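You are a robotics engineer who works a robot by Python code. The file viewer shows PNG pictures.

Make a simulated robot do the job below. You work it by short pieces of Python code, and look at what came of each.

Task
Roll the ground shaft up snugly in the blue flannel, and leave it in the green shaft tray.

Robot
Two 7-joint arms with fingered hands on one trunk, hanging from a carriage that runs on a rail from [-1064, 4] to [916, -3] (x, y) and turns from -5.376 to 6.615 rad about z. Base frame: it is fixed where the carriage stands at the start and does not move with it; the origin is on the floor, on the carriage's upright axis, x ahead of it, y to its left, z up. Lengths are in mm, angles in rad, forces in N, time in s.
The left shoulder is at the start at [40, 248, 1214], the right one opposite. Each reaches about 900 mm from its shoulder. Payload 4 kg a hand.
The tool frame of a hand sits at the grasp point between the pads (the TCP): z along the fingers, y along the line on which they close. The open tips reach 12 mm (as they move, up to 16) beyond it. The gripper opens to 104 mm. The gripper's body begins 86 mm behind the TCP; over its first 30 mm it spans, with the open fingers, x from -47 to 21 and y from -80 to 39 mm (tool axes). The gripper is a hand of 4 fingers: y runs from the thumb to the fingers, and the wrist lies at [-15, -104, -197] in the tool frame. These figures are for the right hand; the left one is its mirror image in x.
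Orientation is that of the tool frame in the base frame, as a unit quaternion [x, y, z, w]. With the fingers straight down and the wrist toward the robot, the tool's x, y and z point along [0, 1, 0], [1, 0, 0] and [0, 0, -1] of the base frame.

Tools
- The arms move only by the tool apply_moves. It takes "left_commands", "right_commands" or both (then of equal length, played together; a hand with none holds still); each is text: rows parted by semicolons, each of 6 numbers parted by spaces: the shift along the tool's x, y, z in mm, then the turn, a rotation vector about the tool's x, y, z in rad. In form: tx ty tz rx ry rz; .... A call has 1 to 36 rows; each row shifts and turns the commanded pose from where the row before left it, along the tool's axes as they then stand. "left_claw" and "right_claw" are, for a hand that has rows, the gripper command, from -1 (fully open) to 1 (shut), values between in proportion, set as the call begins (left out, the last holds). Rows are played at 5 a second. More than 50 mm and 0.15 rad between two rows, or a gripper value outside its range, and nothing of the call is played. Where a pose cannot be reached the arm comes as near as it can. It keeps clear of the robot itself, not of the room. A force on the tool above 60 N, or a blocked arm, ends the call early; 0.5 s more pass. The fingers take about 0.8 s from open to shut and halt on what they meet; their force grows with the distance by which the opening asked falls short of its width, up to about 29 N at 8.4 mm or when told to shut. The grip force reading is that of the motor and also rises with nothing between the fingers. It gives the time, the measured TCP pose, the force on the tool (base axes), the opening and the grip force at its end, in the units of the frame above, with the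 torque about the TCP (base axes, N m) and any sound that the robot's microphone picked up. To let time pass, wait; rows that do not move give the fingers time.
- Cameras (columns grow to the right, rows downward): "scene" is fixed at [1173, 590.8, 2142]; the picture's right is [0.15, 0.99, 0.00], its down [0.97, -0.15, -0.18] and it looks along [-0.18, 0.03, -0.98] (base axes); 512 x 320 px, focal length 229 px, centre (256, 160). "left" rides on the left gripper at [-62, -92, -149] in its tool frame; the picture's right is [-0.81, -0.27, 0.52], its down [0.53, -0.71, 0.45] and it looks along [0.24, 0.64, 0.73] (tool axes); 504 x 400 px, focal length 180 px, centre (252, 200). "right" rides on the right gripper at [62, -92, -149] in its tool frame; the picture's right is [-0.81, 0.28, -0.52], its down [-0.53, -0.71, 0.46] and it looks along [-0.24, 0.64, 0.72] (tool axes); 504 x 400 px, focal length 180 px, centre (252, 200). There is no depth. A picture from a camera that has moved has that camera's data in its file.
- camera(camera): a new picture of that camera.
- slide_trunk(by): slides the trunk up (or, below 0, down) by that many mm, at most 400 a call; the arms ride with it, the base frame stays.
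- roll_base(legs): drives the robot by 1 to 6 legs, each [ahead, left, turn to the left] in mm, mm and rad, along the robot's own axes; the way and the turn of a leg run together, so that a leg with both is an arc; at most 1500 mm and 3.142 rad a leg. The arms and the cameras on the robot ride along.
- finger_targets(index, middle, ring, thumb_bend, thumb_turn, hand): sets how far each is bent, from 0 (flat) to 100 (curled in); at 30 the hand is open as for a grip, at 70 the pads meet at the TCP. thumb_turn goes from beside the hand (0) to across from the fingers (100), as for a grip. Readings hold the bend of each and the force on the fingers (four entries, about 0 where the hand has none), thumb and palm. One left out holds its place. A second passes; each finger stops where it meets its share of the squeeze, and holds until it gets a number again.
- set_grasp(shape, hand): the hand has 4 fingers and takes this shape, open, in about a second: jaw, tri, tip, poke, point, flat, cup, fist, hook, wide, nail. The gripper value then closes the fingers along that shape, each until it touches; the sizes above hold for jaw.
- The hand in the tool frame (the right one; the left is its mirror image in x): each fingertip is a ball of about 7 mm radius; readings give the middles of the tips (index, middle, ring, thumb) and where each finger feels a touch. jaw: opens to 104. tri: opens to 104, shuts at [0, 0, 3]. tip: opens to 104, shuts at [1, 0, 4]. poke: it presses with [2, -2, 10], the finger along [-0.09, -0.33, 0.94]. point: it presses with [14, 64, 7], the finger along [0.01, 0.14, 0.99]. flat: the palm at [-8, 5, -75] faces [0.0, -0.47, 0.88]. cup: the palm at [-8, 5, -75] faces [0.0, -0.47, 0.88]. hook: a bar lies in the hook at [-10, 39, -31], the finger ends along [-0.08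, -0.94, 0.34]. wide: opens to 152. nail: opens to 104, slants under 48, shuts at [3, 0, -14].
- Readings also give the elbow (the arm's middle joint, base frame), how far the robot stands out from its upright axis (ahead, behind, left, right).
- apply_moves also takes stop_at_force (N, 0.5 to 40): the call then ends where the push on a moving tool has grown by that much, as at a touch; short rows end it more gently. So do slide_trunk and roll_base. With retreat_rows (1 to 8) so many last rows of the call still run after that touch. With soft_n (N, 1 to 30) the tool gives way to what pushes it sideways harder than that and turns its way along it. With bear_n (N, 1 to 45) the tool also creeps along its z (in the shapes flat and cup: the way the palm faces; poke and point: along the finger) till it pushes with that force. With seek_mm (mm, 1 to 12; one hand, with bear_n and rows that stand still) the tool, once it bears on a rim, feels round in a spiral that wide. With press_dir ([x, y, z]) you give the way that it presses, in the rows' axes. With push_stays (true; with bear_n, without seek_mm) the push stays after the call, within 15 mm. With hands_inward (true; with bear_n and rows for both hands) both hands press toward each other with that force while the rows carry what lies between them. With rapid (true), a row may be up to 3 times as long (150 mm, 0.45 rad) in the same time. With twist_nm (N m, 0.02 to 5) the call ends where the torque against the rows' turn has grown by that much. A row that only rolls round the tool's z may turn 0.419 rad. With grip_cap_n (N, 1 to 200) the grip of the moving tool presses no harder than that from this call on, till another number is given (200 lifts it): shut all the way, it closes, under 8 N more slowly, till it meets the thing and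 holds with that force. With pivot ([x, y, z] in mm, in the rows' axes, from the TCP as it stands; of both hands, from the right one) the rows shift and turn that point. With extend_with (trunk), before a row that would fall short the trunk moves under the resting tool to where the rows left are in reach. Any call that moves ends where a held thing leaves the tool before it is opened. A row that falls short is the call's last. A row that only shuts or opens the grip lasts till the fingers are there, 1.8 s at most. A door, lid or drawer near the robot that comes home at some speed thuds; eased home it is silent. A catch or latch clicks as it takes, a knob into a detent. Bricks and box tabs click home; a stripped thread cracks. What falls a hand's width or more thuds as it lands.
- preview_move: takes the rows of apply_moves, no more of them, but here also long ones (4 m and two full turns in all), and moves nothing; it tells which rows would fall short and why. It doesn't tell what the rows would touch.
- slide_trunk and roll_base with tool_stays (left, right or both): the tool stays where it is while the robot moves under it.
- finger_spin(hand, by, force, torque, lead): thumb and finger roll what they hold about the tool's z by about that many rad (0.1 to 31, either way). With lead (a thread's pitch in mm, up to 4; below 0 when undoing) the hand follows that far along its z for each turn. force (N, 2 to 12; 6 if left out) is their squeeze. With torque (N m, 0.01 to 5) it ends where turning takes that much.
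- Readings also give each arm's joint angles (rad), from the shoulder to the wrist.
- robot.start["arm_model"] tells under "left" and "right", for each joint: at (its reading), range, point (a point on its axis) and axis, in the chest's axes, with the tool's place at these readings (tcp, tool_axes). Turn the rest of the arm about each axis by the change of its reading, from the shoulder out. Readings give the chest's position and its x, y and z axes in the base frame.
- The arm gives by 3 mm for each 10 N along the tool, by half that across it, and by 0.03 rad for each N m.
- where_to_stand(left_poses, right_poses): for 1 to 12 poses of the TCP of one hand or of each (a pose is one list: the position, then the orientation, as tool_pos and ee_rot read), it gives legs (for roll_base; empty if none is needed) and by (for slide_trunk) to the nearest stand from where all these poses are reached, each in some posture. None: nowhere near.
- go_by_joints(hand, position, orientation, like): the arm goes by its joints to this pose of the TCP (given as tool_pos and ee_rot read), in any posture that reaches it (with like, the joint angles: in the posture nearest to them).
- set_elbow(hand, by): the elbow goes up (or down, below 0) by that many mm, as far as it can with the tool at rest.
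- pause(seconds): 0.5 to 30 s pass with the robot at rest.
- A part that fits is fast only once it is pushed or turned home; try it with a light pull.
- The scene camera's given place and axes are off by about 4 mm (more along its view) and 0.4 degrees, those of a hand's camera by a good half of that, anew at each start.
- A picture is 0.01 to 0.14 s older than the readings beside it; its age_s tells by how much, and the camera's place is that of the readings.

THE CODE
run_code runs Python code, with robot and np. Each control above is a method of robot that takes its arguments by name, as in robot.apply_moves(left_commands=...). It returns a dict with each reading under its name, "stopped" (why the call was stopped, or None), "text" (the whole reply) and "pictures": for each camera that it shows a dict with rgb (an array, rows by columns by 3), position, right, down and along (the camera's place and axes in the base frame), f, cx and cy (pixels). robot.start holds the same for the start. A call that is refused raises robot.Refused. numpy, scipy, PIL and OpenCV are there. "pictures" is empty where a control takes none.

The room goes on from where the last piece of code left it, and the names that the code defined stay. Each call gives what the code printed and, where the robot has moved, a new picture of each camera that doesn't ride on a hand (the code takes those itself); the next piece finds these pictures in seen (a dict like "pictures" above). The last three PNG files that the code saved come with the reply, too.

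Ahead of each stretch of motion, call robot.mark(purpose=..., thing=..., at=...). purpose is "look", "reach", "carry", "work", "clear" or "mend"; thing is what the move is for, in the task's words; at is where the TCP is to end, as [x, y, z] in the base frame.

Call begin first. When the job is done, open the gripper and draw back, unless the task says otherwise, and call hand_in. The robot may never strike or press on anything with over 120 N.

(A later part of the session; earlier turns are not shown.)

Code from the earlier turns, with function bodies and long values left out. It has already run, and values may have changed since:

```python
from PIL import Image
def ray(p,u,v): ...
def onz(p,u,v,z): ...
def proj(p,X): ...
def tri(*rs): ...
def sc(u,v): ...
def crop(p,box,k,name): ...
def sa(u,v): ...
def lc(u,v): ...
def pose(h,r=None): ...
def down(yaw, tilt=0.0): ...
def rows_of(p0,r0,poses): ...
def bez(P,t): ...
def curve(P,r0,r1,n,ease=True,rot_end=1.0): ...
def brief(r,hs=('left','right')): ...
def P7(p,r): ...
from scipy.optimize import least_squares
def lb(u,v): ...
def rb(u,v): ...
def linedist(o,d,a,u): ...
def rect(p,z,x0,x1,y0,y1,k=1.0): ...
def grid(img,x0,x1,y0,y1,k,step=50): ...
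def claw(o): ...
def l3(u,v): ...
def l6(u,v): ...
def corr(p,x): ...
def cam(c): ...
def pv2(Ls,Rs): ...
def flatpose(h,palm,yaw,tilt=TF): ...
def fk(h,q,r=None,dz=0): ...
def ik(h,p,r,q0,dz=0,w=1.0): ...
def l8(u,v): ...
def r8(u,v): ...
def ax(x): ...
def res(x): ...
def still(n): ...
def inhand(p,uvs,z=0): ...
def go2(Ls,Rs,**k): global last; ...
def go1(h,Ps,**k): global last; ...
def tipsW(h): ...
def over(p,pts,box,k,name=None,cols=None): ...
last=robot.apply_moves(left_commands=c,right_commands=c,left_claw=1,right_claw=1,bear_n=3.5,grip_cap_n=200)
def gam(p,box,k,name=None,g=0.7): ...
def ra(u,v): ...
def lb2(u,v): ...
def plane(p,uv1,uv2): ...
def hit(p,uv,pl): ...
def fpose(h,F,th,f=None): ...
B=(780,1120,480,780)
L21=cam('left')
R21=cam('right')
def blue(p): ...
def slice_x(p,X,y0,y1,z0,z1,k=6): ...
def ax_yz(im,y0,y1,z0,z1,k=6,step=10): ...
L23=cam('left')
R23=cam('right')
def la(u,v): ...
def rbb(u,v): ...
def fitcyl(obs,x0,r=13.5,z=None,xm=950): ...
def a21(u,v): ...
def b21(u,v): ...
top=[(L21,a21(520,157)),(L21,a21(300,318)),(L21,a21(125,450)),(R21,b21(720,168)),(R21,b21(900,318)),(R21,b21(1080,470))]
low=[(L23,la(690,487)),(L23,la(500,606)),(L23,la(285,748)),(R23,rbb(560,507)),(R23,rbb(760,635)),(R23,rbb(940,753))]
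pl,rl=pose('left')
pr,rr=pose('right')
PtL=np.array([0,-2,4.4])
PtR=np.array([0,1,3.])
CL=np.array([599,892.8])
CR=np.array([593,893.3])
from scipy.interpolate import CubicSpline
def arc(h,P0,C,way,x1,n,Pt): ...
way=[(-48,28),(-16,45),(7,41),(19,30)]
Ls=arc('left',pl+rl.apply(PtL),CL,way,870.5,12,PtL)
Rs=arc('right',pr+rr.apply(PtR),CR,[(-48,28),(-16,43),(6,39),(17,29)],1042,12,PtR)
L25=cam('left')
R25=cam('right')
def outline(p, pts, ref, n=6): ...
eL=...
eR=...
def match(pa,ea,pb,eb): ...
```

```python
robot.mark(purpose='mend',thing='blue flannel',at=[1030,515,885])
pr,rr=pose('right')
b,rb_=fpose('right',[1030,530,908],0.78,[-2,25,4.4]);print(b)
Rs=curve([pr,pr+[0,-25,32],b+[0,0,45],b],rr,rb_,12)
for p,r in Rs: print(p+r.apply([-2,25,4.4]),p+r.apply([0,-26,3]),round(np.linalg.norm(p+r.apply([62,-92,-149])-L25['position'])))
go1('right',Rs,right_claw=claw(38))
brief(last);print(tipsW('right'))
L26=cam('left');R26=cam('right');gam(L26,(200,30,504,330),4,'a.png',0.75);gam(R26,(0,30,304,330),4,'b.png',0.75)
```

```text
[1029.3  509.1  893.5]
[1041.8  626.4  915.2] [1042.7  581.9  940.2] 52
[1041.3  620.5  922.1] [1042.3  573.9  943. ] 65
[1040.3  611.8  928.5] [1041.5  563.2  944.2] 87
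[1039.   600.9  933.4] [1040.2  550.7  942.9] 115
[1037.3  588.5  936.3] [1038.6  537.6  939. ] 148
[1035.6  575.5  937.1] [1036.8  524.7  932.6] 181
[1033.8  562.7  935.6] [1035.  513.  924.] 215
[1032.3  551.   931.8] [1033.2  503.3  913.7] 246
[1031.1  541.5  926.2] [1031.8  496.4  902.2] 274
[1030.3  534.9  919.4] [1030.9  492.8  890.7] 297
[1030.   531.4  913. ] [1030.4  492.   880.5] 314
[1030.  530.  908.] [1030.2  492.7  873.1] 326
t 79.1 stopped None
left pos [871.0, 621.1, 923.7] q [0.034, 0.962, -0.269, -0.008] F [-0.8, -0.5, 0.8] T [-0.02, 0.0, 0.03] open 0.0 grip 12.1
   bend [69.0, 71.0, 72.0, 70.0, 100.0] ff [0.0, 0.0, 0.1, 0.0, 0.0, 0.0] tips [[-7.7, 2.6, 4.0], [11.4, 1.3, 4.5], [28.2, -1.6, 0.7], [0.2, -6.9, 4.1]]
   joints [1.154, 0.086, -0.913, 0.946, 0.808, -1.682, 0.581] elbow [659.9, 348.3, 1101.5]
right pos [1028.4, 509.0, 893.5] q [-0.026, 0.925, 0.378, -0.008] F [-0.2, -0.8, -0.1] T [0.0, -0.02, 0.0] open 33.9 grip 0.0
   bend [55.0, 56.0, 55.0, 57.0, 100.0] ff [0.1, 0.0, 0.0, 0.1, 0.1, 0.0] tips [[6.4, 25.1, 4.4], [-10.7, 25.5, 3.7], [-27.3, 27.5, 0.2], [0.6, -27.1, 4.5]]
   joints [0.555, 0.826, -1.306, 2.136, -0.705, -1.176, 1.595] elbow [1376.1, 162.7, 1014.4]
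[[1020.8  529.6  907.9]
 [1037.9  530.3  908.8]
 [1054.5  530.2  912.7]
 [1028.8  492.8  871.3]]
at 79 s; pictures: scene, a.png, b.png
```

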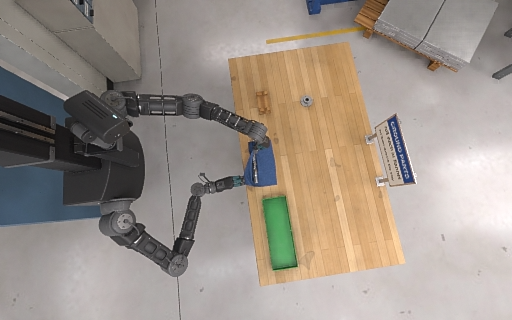

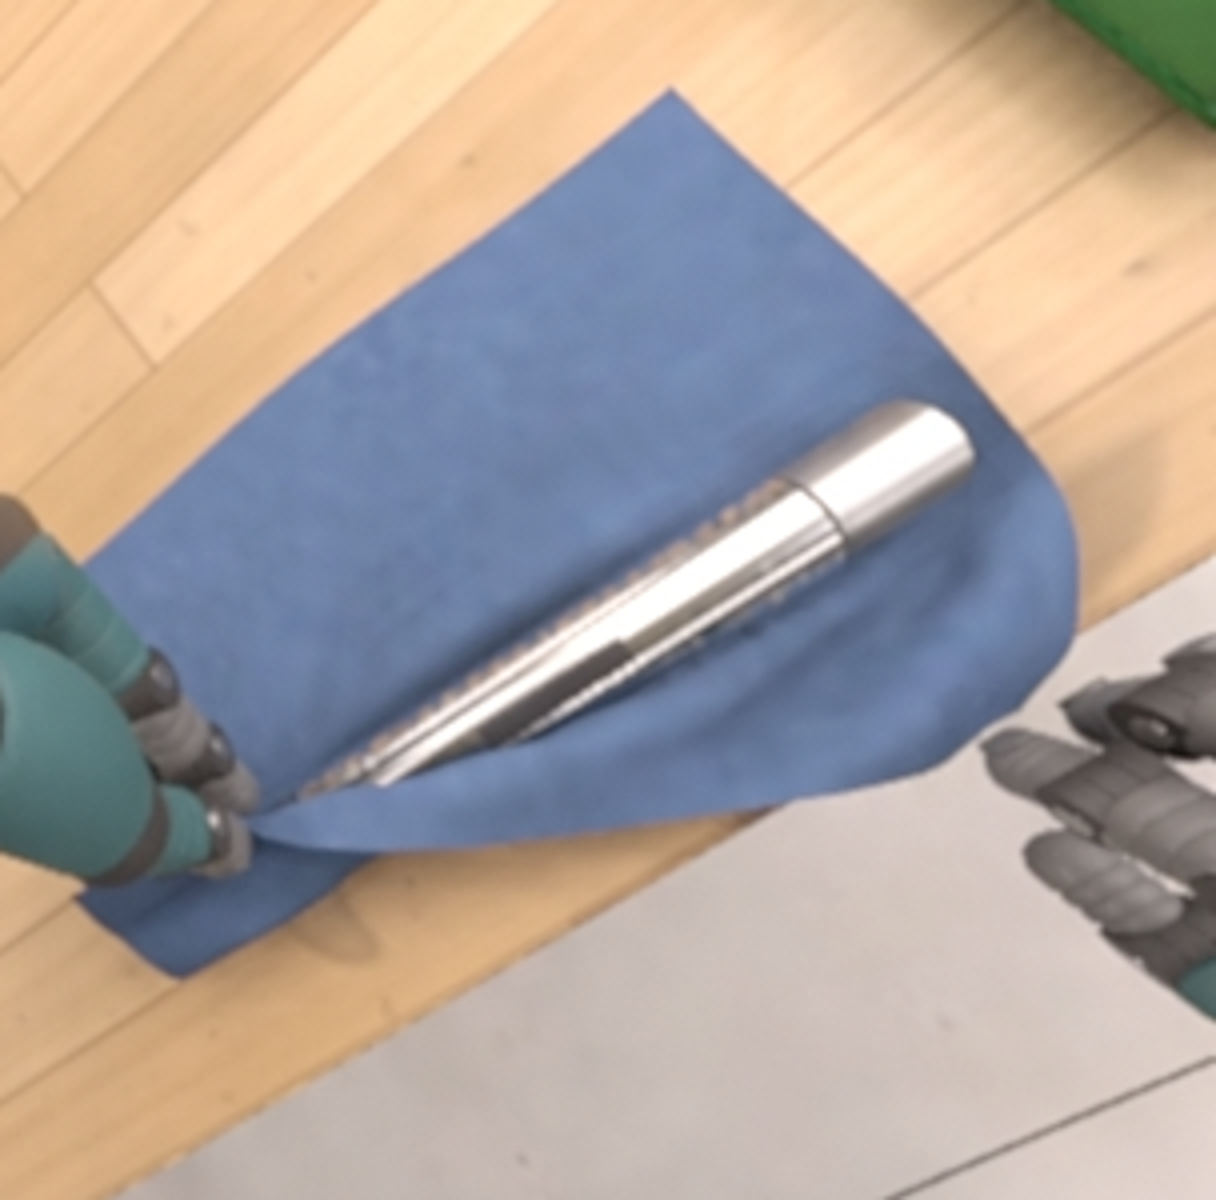

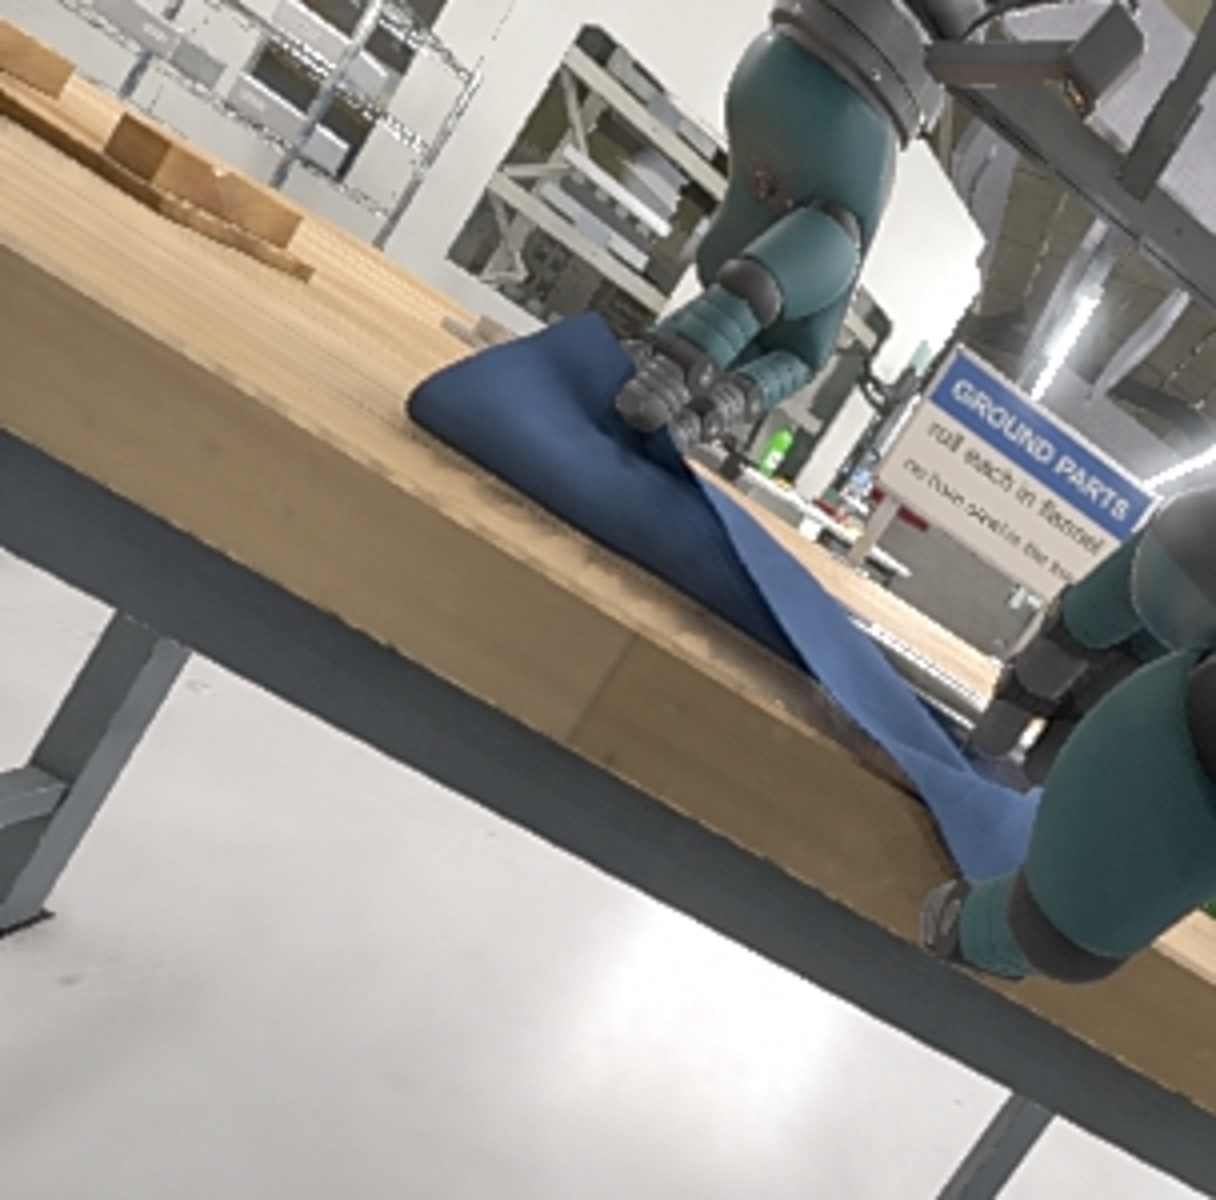

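```python
eL=outline(L26,[(300,846),(420,851),(560,836),(700,816),(850,791),(940,768),(1020,705),(1075,628),(1075,520),(1030,445),(985,395)],la)
eR=outline(R26,[(690,470),(725,525),(770,610),(815,680),(880,745),(920,795),(962,875)],rbb)
def match(pa,ea,pb,eb,zr=(840,940)):
    out=[]
    for uv in ea:
        o,d=ray(pa,*uv);n=np.cross(d,pb['position']-o);n/=np.linalg.norm(n)
        v=np.array([ray(pb,*w)[1]@n for w in eb])
        c=[]
        for i in np.where(v[:-1]*v[1:]<=0)[0]:
            w=eb[i]+(eb[i+1]-eb[i])*v[i]/(v[i]-v[i+1]);X,_=tri((o,d),ray(pb,*w))
            if zr[0]<X[2]<zr[1]:c.append(X)
        out.append(c)
    return out
for c in match(R26,eR[::2],L26,eL): print(*c)
gam(R26,(190,170,300,290),9,'a.png',0.6)
W=tipsW('right');print((proj(L26,W)-[200,30])*4)
print(tri(ray(R26,*rbb(595,312)),ray(L26,*la(80,895))))
```

```text
[903.  582.2 915.2]
[910.6 577.8 914.1]
[916.9 573.4 910.3]
[923.4 569.8 908.1]
[932.1 564.5 903.1]
[941.4 559.6 899.8]
[950.4 554.5 896.7]
[957.6 550.5 893.1]
[964.8 546.6 890.1]
[972.5 542.8 888.5]
[980.8 538.8 887. ]
[988.8 535.8 885.1]
[996.9 532.3 884.5]
[1002.5  530.1  883.5]
[1007.8  528.   882.1]
[1012.7  526.   879.9]
[1020.2  523.7  877.3]
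[1027.1  522.4  872.9]
[[1014.6  753.2]
 [1099.6  703. ]
 [1207.   653.6]
 [1047.   844.8]]
(array([837.3, 619.8, 941. ]), [1.2, 1.2])
at 79 s; pictures: a.png
```

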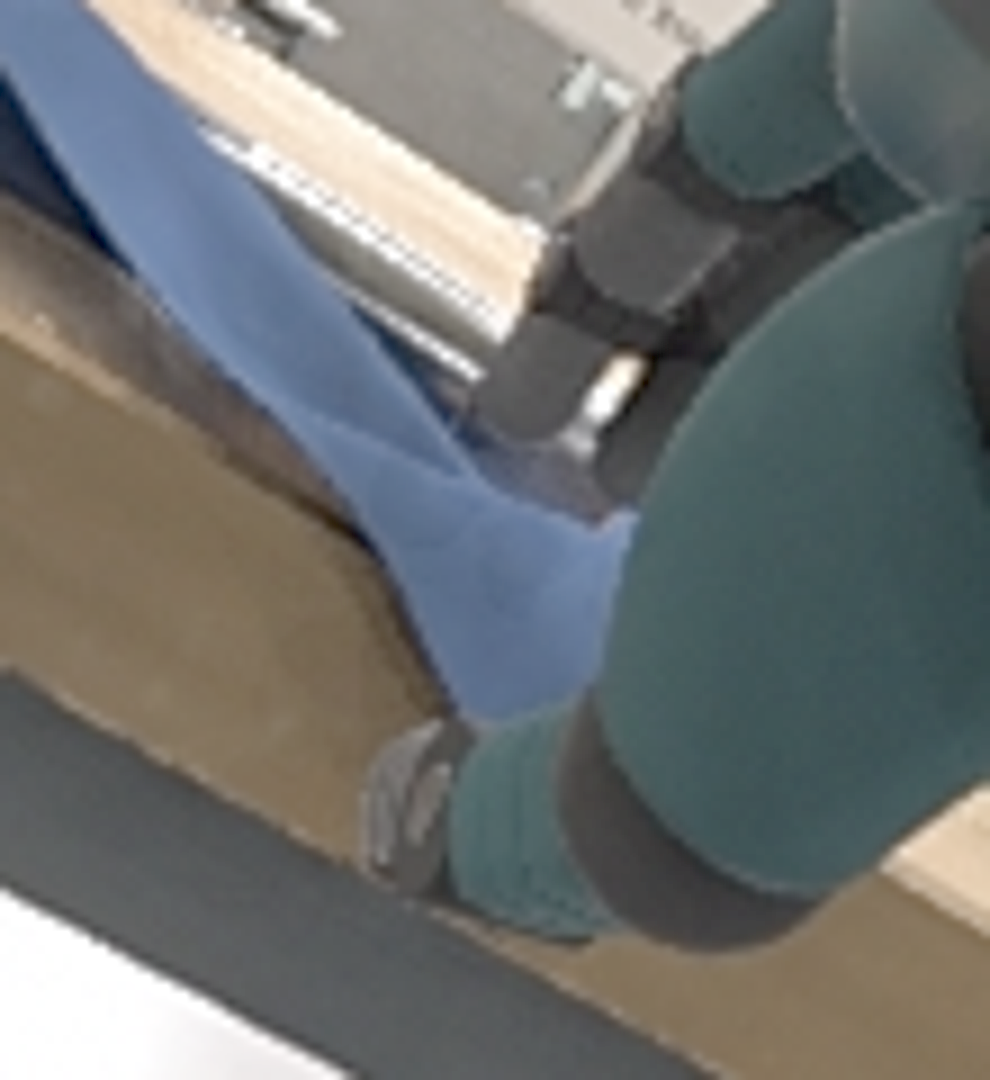

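```python
pr,rr=pose('right');Tt=np.array([0.3,-32.5,3.8])
wr=[(1026,497,867),(1023,508,863),(1022,517,863.5),(1022,519.5,870),(1022,519,879),(1022,519.5,887),(1022,524,893),(1023,532,894.5),(1025,541,895),(1026,547,896)]
Rs=[(np.array(w,float)-rr.apply(Tt),rr) for w in wr]
go1('right',Rs,right_claw=claw(47))
brief(last,['right']);print(tipsW('right'),last.get('right_touch'))
L27=cam('left');R27=cam('right');gam(L27,(200,30,504,330),4,'a.png',0.75);gam(R27,(60,60,304,330),4,'b.png',0.75)
```

```text
t 81.4 stopped None
right pos [1027.5, 567.1, 921.0] q [-0.026, 0.925, 0.378, -0.008] F [0.2, 0.3, 0.3] T [-0.04, -0.01, -0.02] open 44.6 grip 0.0
   bend [51.0, 52.0, 53.0, 53.0, 100.0] ff [0.1, 0.1, 0.0, 0.0, 0.0, 0.0] tips [[5.6, 30.5, 4.4], [-11.6, 31.2, 3.7], [-27.1, 30.6, 0.4], [-0.3, -32.7, 2.7]]
   joints [0.67, 0.771, -1.257, 2.037, -0.56, -1.107, 1.536] elbow [1362.7, 193.7, 1024.0]
[[1020.5  591.6  939.2]
 [1037.6  592.6  940.3]
 [1053.3  590.7  942.3]
 [1029.1  545.7  896.2]] None
at 82 s; pictures: scene, a.png, b.png
```

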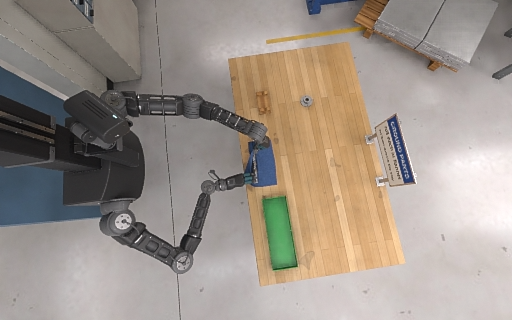

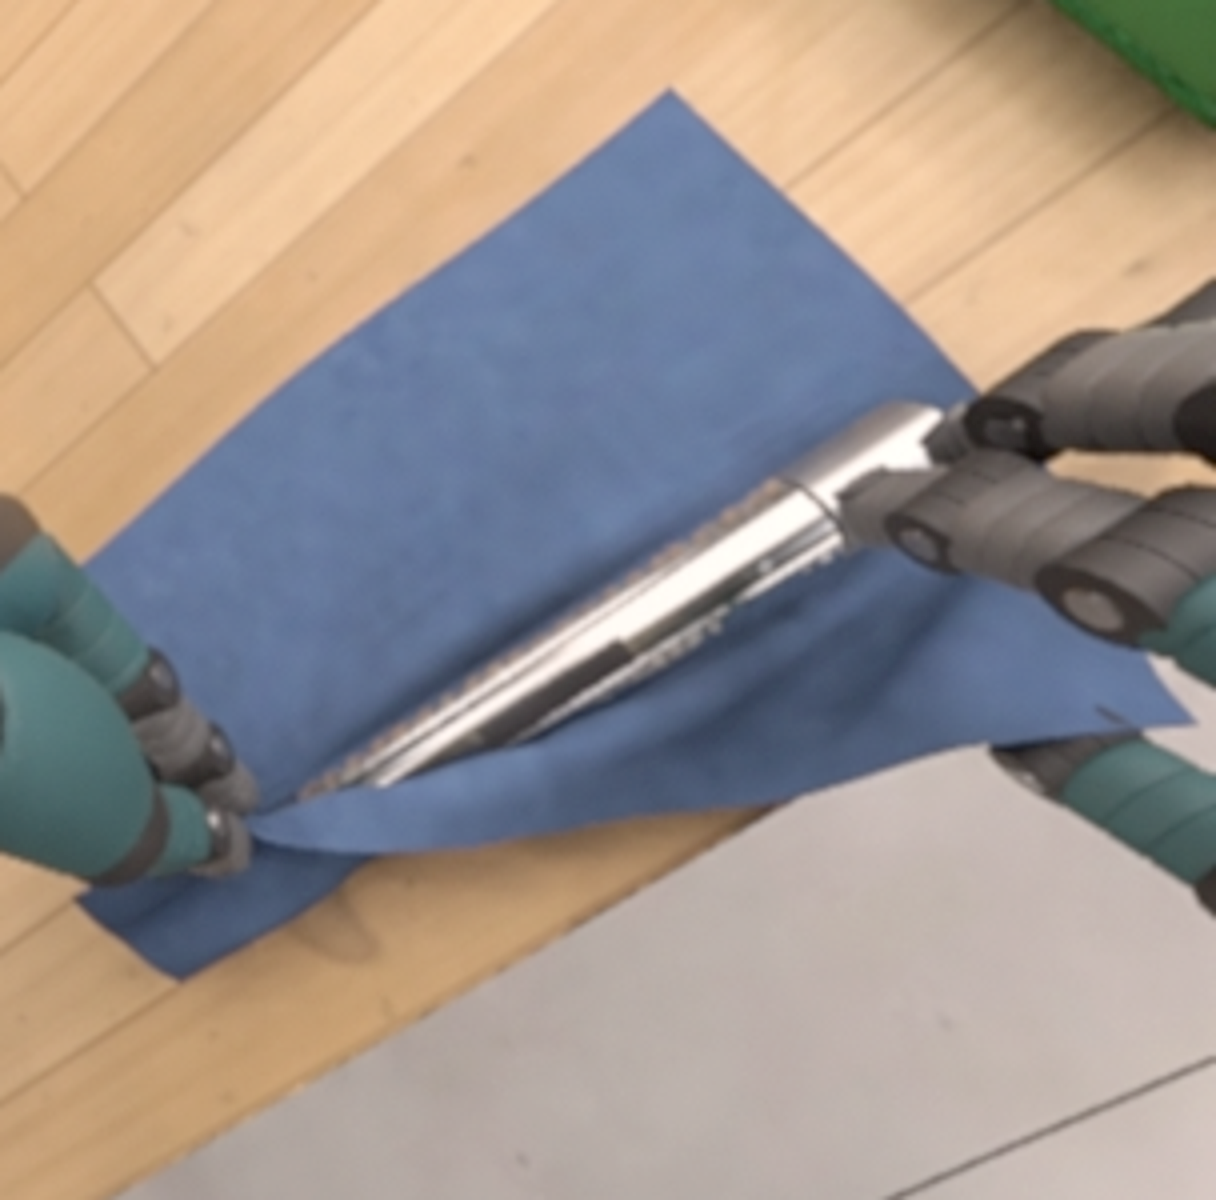

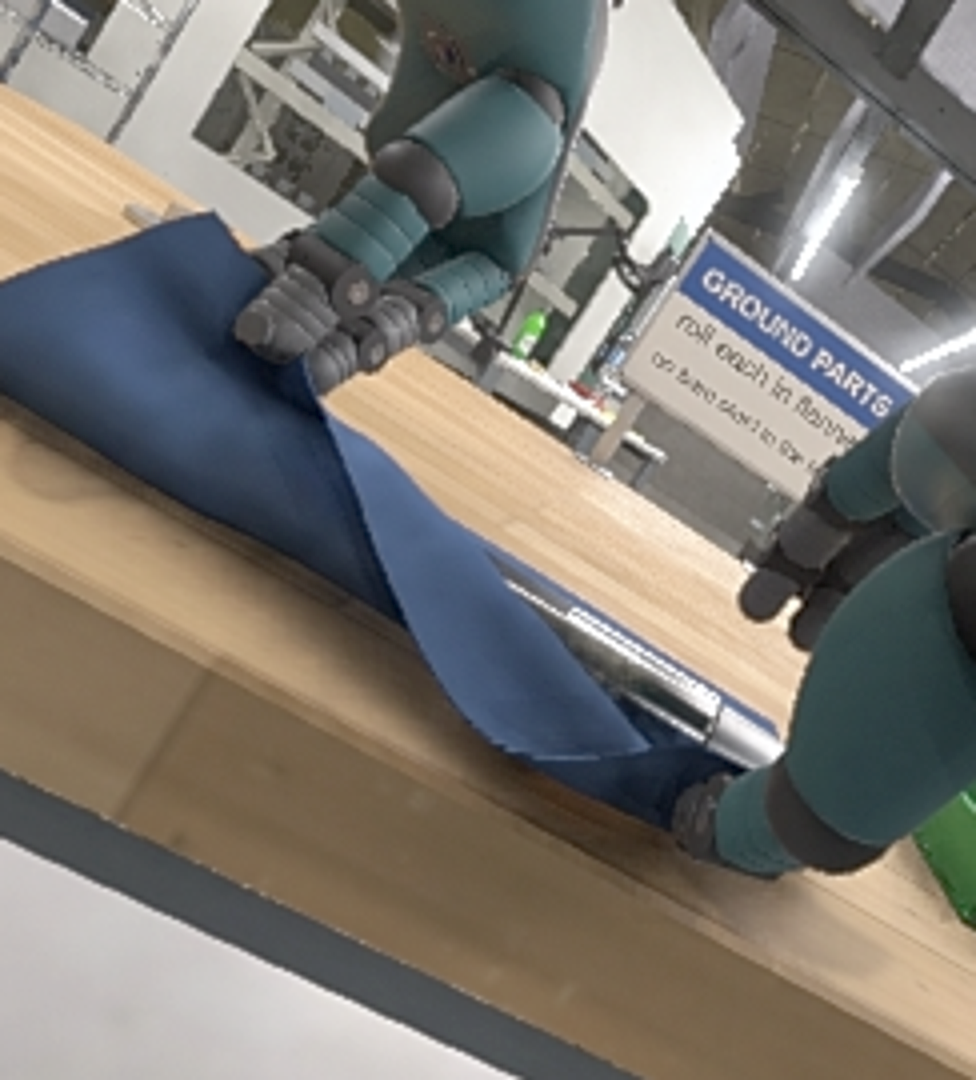

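```python
print(onz(L27,*la(1060,738),905),onz(L27,*la(1196,722),898))
pr,rr=pose('right')
Rs=[(pr+[0,-6,-5],rr),(pr+[0,-13,-12],rr)]+[(pr+[0,-13,-12],rr)]*3
go1('right',Rs,right_claw=1,grip_cap_n=12)
brief(last,['right']);print(tipsW('right'),last.get('right_touch'))
L28=cam('left');R28=cam('right');gam(L28,(370,130,504,260),8,'a.png',0.7);gam(R28,(150,160,304,300),7,'b.png',0.6)
```

```text
[1030.1  526.5  905. ] [1053.7  513.5  898. ]
t 87.1 stopped None
right pos [1026.6, 553.9, 909.8] q [-0.026, 0.925, 0.378, -0.008] F [-0.4, 0.1, -0.5] T [-0.04, -0.01, -0.02] open 4.4 grip 0.1
   bend [67.0, 67.0, 65.0, 69.0, 100.0] ff [0.1, 0.0, 0.1, 0.0, 0.1, 0.0] tips [[6.0, 10.4, 5.1], [-10.5, 10.9, 3.4], [-26.4, 15.3, -0.5], [0.0, -10.6, 3.1]]
   joints [0.637, 0.777, -1.267, 2.049, -0.604, -1.119, 1.555] elbow [1366.4, 186.8, 1016.7]
[[1020.   564.6  913.4]
 [1036.5  564.6  915.1]
 [1052.3  565.9  921. ]
 [1026.9  548.5  900.2]] None
at 88 s; pictures: scene, a.png, b.png
```

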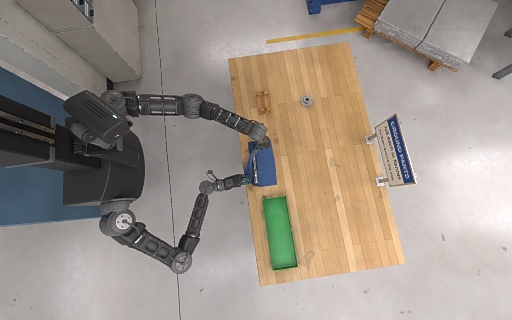

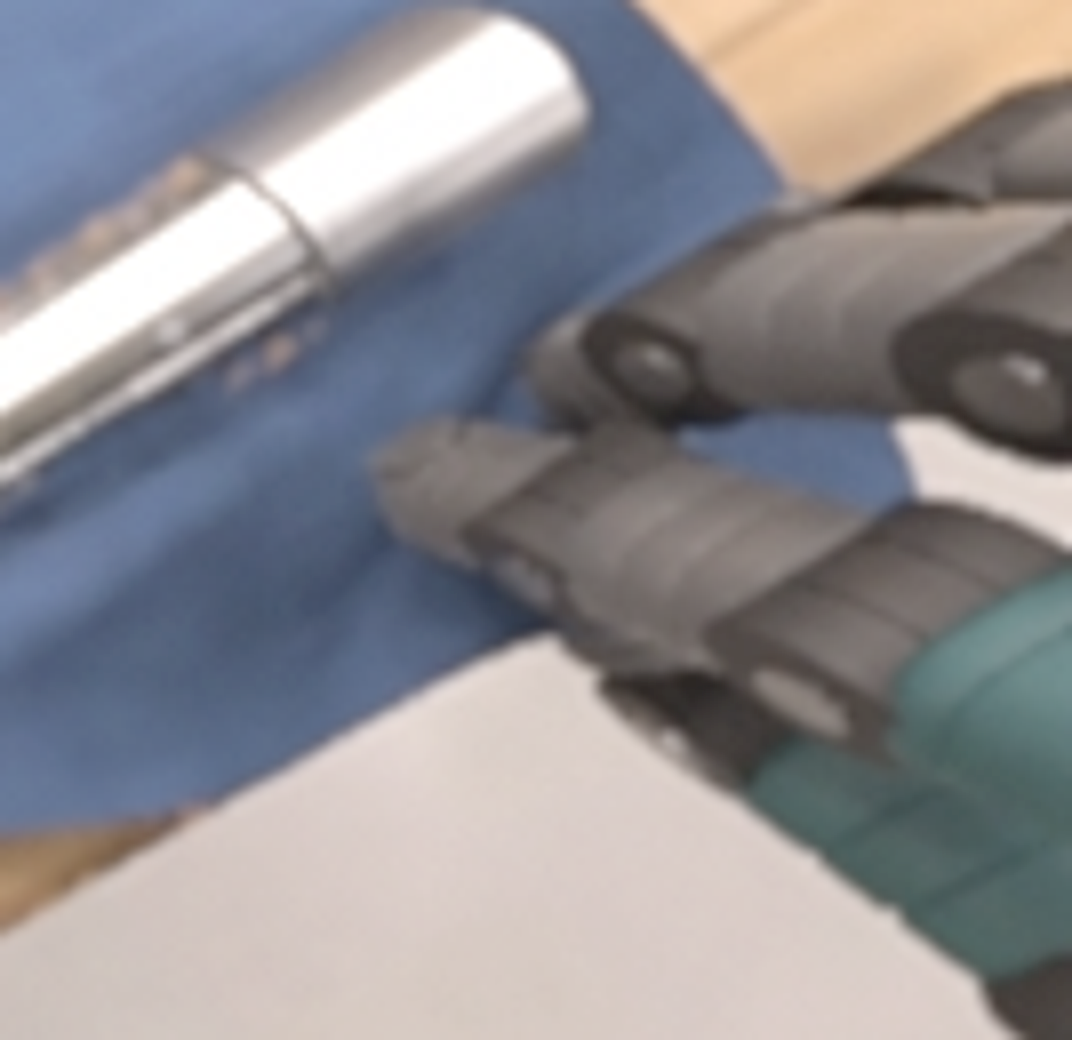

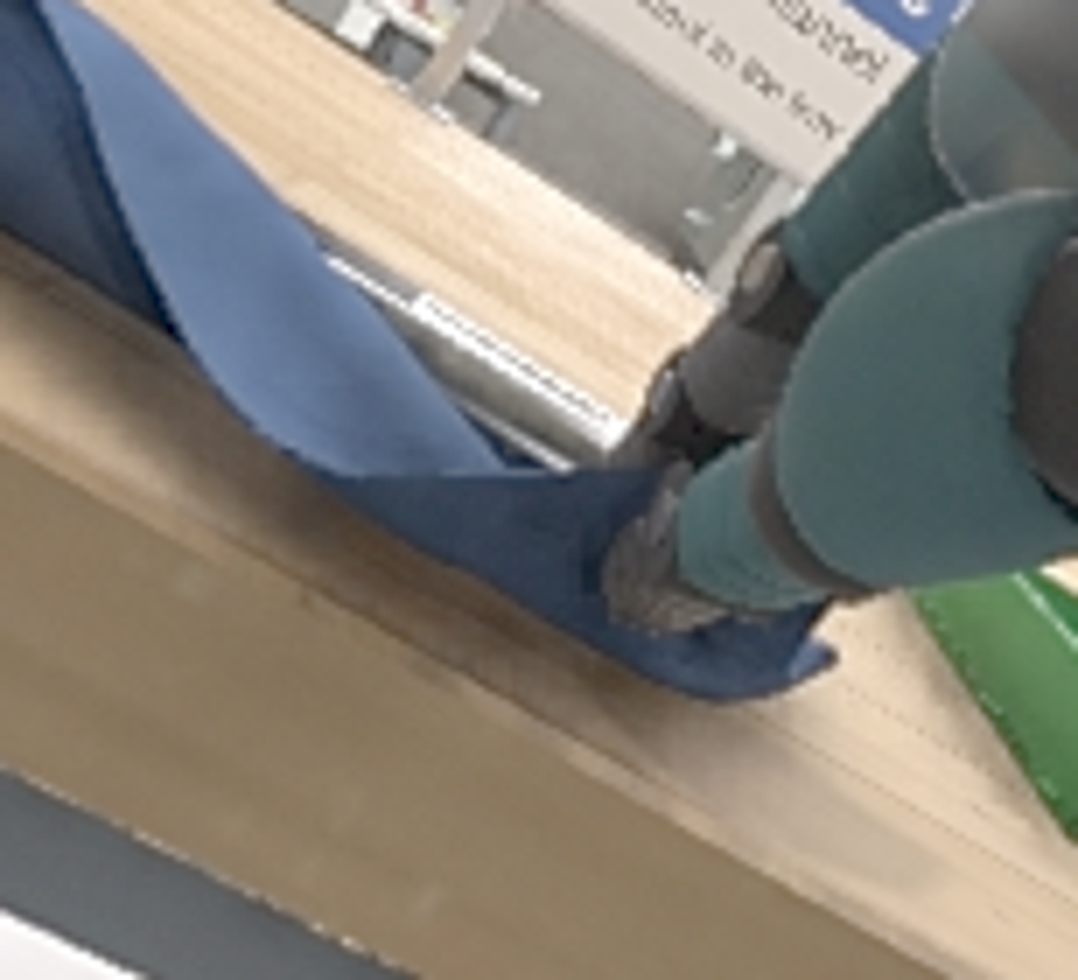

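```python
last=robot.finger_targets(index=74,middle=74,thumb_bend=74,hand='right')
brief(last,['right']);print(last.get('right_touch'));print(last['text'][-400:])
L29=cam('left');R29=cam('right');gam(L29,(370,130,504,260),8,'a.png',0.7);gam(R29,(150,160,304,300),7,'b.png',0.6)
```

```text
t 92.6 stopped None
right pos [1026.6, 554.0, 909.9] q [-0.026, 0.925, 0.378, -0.008] F [-0.1, -0.3, -0.7] T [0.02, -0.04, -0.02] open 2.3 grip 0.1
   bend [62.0, 72.0, 72.0, 71.0, 100.0] ff [0.0, 0.0, 0.0, 0.0, 0.0, 0.1] tips [[6.8, 10.4, 5.6], [-11.2, 3.5, 0.6], [-27.0, -1.1, 0.5], [1.3, -4.3, 1.9]]
   joints [0.637, 0.777, -1.267, 2.049, -0.604, -1.119, 1.555] elbow [1366.4, 186.8, 1016.7]
None
.5, 0.6], [-27.0, -1.1, 0.5], [1.3, -4.3, 1.9]]
right_joint angles: [0.637, 0.777, -1.267, 2.049, -0.604, -1.119, 1.555]
right_elbow: [1366.4, 186.8, 1016.7]
trunk travel left (down, up): [-336.0, 427.0]
robot x, y, heading: [907.1, -1.9, 1.554]
stands out: [706.0, 94.0, 335.0, 528.0]
chest position: [907.1, -3.8, 1215.2]
chest axes: [[0.0163, 0.9999, 0.0], [-0.9999, 0.0163, 0.0], [0.0, 0.0, 1.0]]
at 93 s; pictures: scene, a.png, b.png
```

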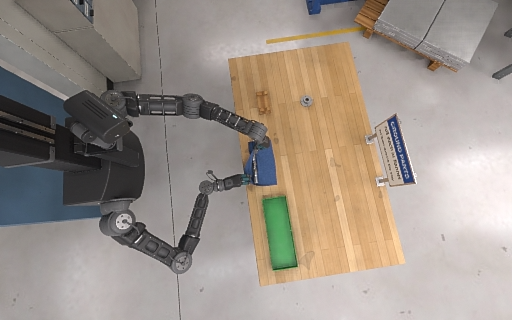

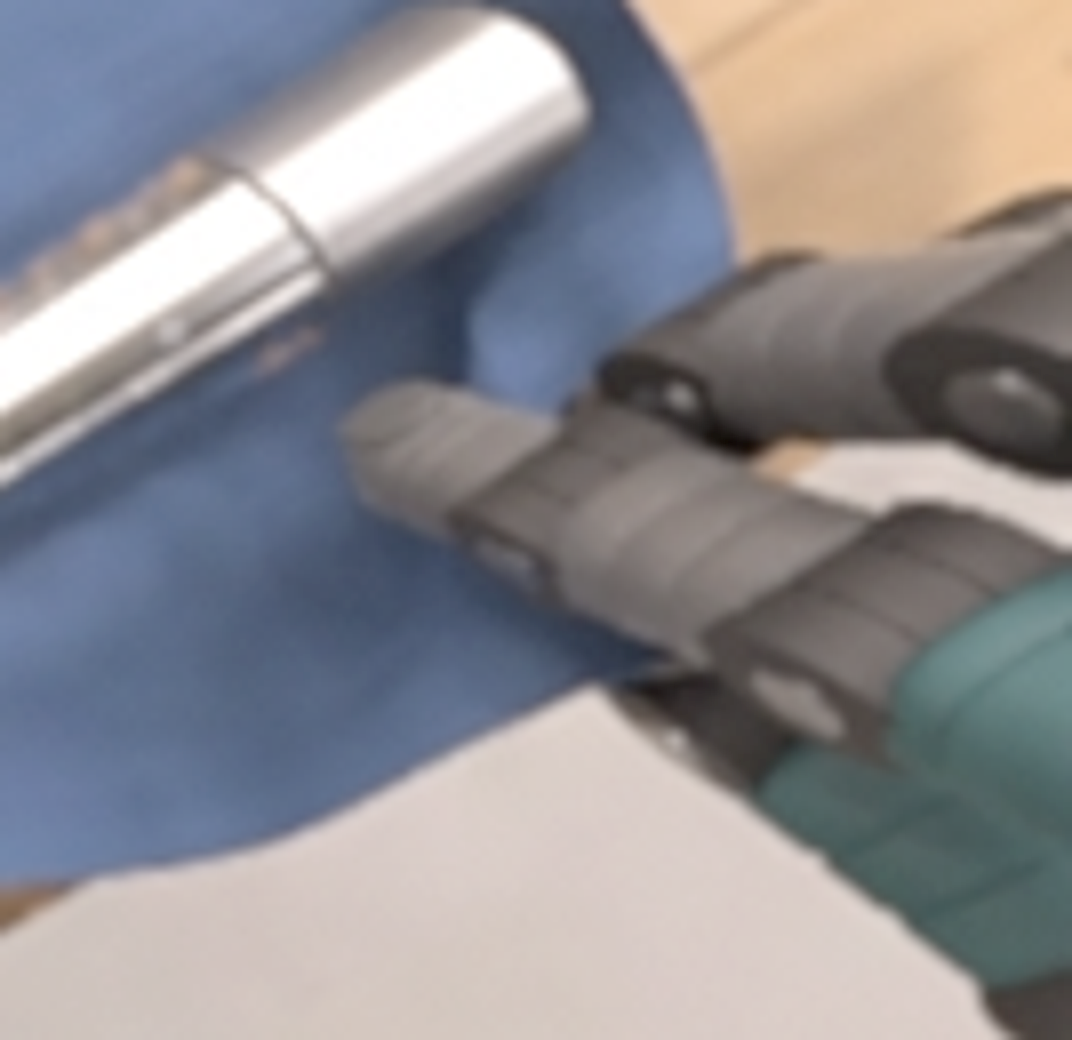

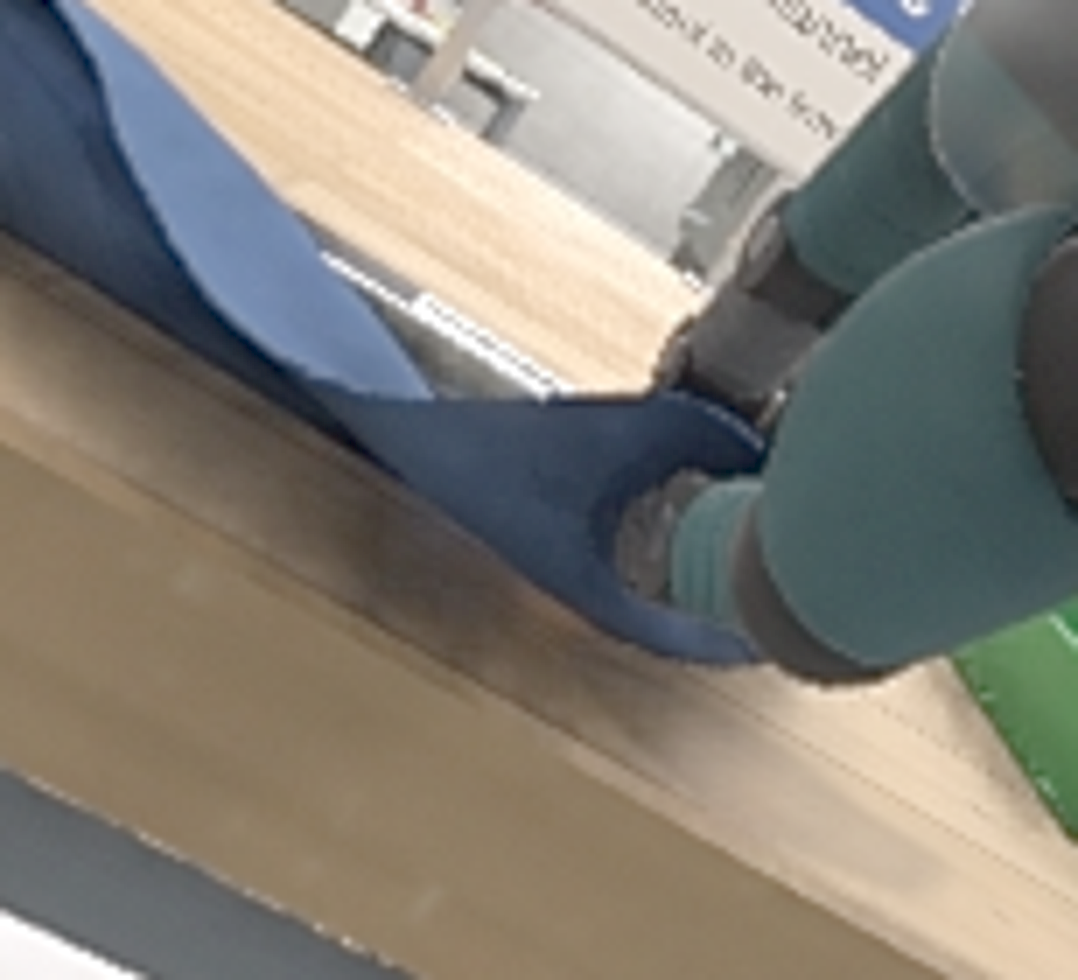

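```python
pr,rr=pose('right');PtR=np.array([0,1.5,3.]);CR=np.array([592.5,893.3])
Rs=arc('right',pr+rr.apply(PtR),CR,[(-27,26),(-14,33),(0,32),(9,28)],1046,11,PtR)
robot.mark(purpose='work',thing='blue flannel',at=Rs[-1][0].round().tolist())
go1('right',Rs)
brief(last);print(tipsW('left'),tipsW('right'))
L30=cam('left');R30=cam('right');gam(L30,(200,30,504,330),4,'a.png',0.7);gam(R30,(0,30,304,330),4,'b.png',0.7)
Image.fromarray(np.vstack([grid(rect(p,905,*B,3),*B,3)[150:800] for p in (L30,R30)])).save('c.png')
```

```text
t 95.5 stopped None
left pos [870.8, 621.0, 923.7] q [0.035, 0.962, -0.269, -0.009] F [-0.2, -0.7, -0.1] T [0.03, -0.02, 0.0] open 0.0 grip 11.9
   bend [69.0, 71.0, 72.0, 70.0, 100.0] ff [0.0, 0.0, 0.0, 0.1, 0.0, 0.0] tips [[-7.7, 2.6, 4.0], [11.4, 1.3, 4.5], [28.2, -1.6, 0.7], [0.2, -6.9, 4.1]]
   joints [1.154, 0.086, -0.913, 0.948, 0.808, -1.684, 0.581] elbow [659.7, 342.7, 1099.2]
right pos [1044.4, 602.5, 924.8] q [-0.028, 0.962, -0.27, 0.008] F [-0.1, 0.1, 0.0] T [0.03, 0.01, 0.0] open 0.2 grip 0.1
   bend [69.0, 73.0, 72.0, 71.0, 100.0] ff [0.1, 0.0, 0.0, 0.0, 0.0, 0.0] tips [[5.4, 7.6, 4.5], [-10.5, 1.9, -0.8], [-27.0, -1.1, 0.5], [1.1, -4.9, 2.6]]
   joints [1.189, 0.375, -1.1, 1.18, 1.059, -1.635, 0.606] elbow [1251.5, 324.7, 1109.0]
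[[878.5 620.6 918.9]
 [859.3 620.6 919.2]
 [842.5 621.3 923.9]
 [870.  613.  923.8]] [[1038.8  606.3  917. ]
 [1054.8  605.1  924.5]
 [1071.4  602.9  925. ]
 [1043.6  596.9  925.1]]
at 97 s; pictures: scene, a.png, b.png, c.png
```

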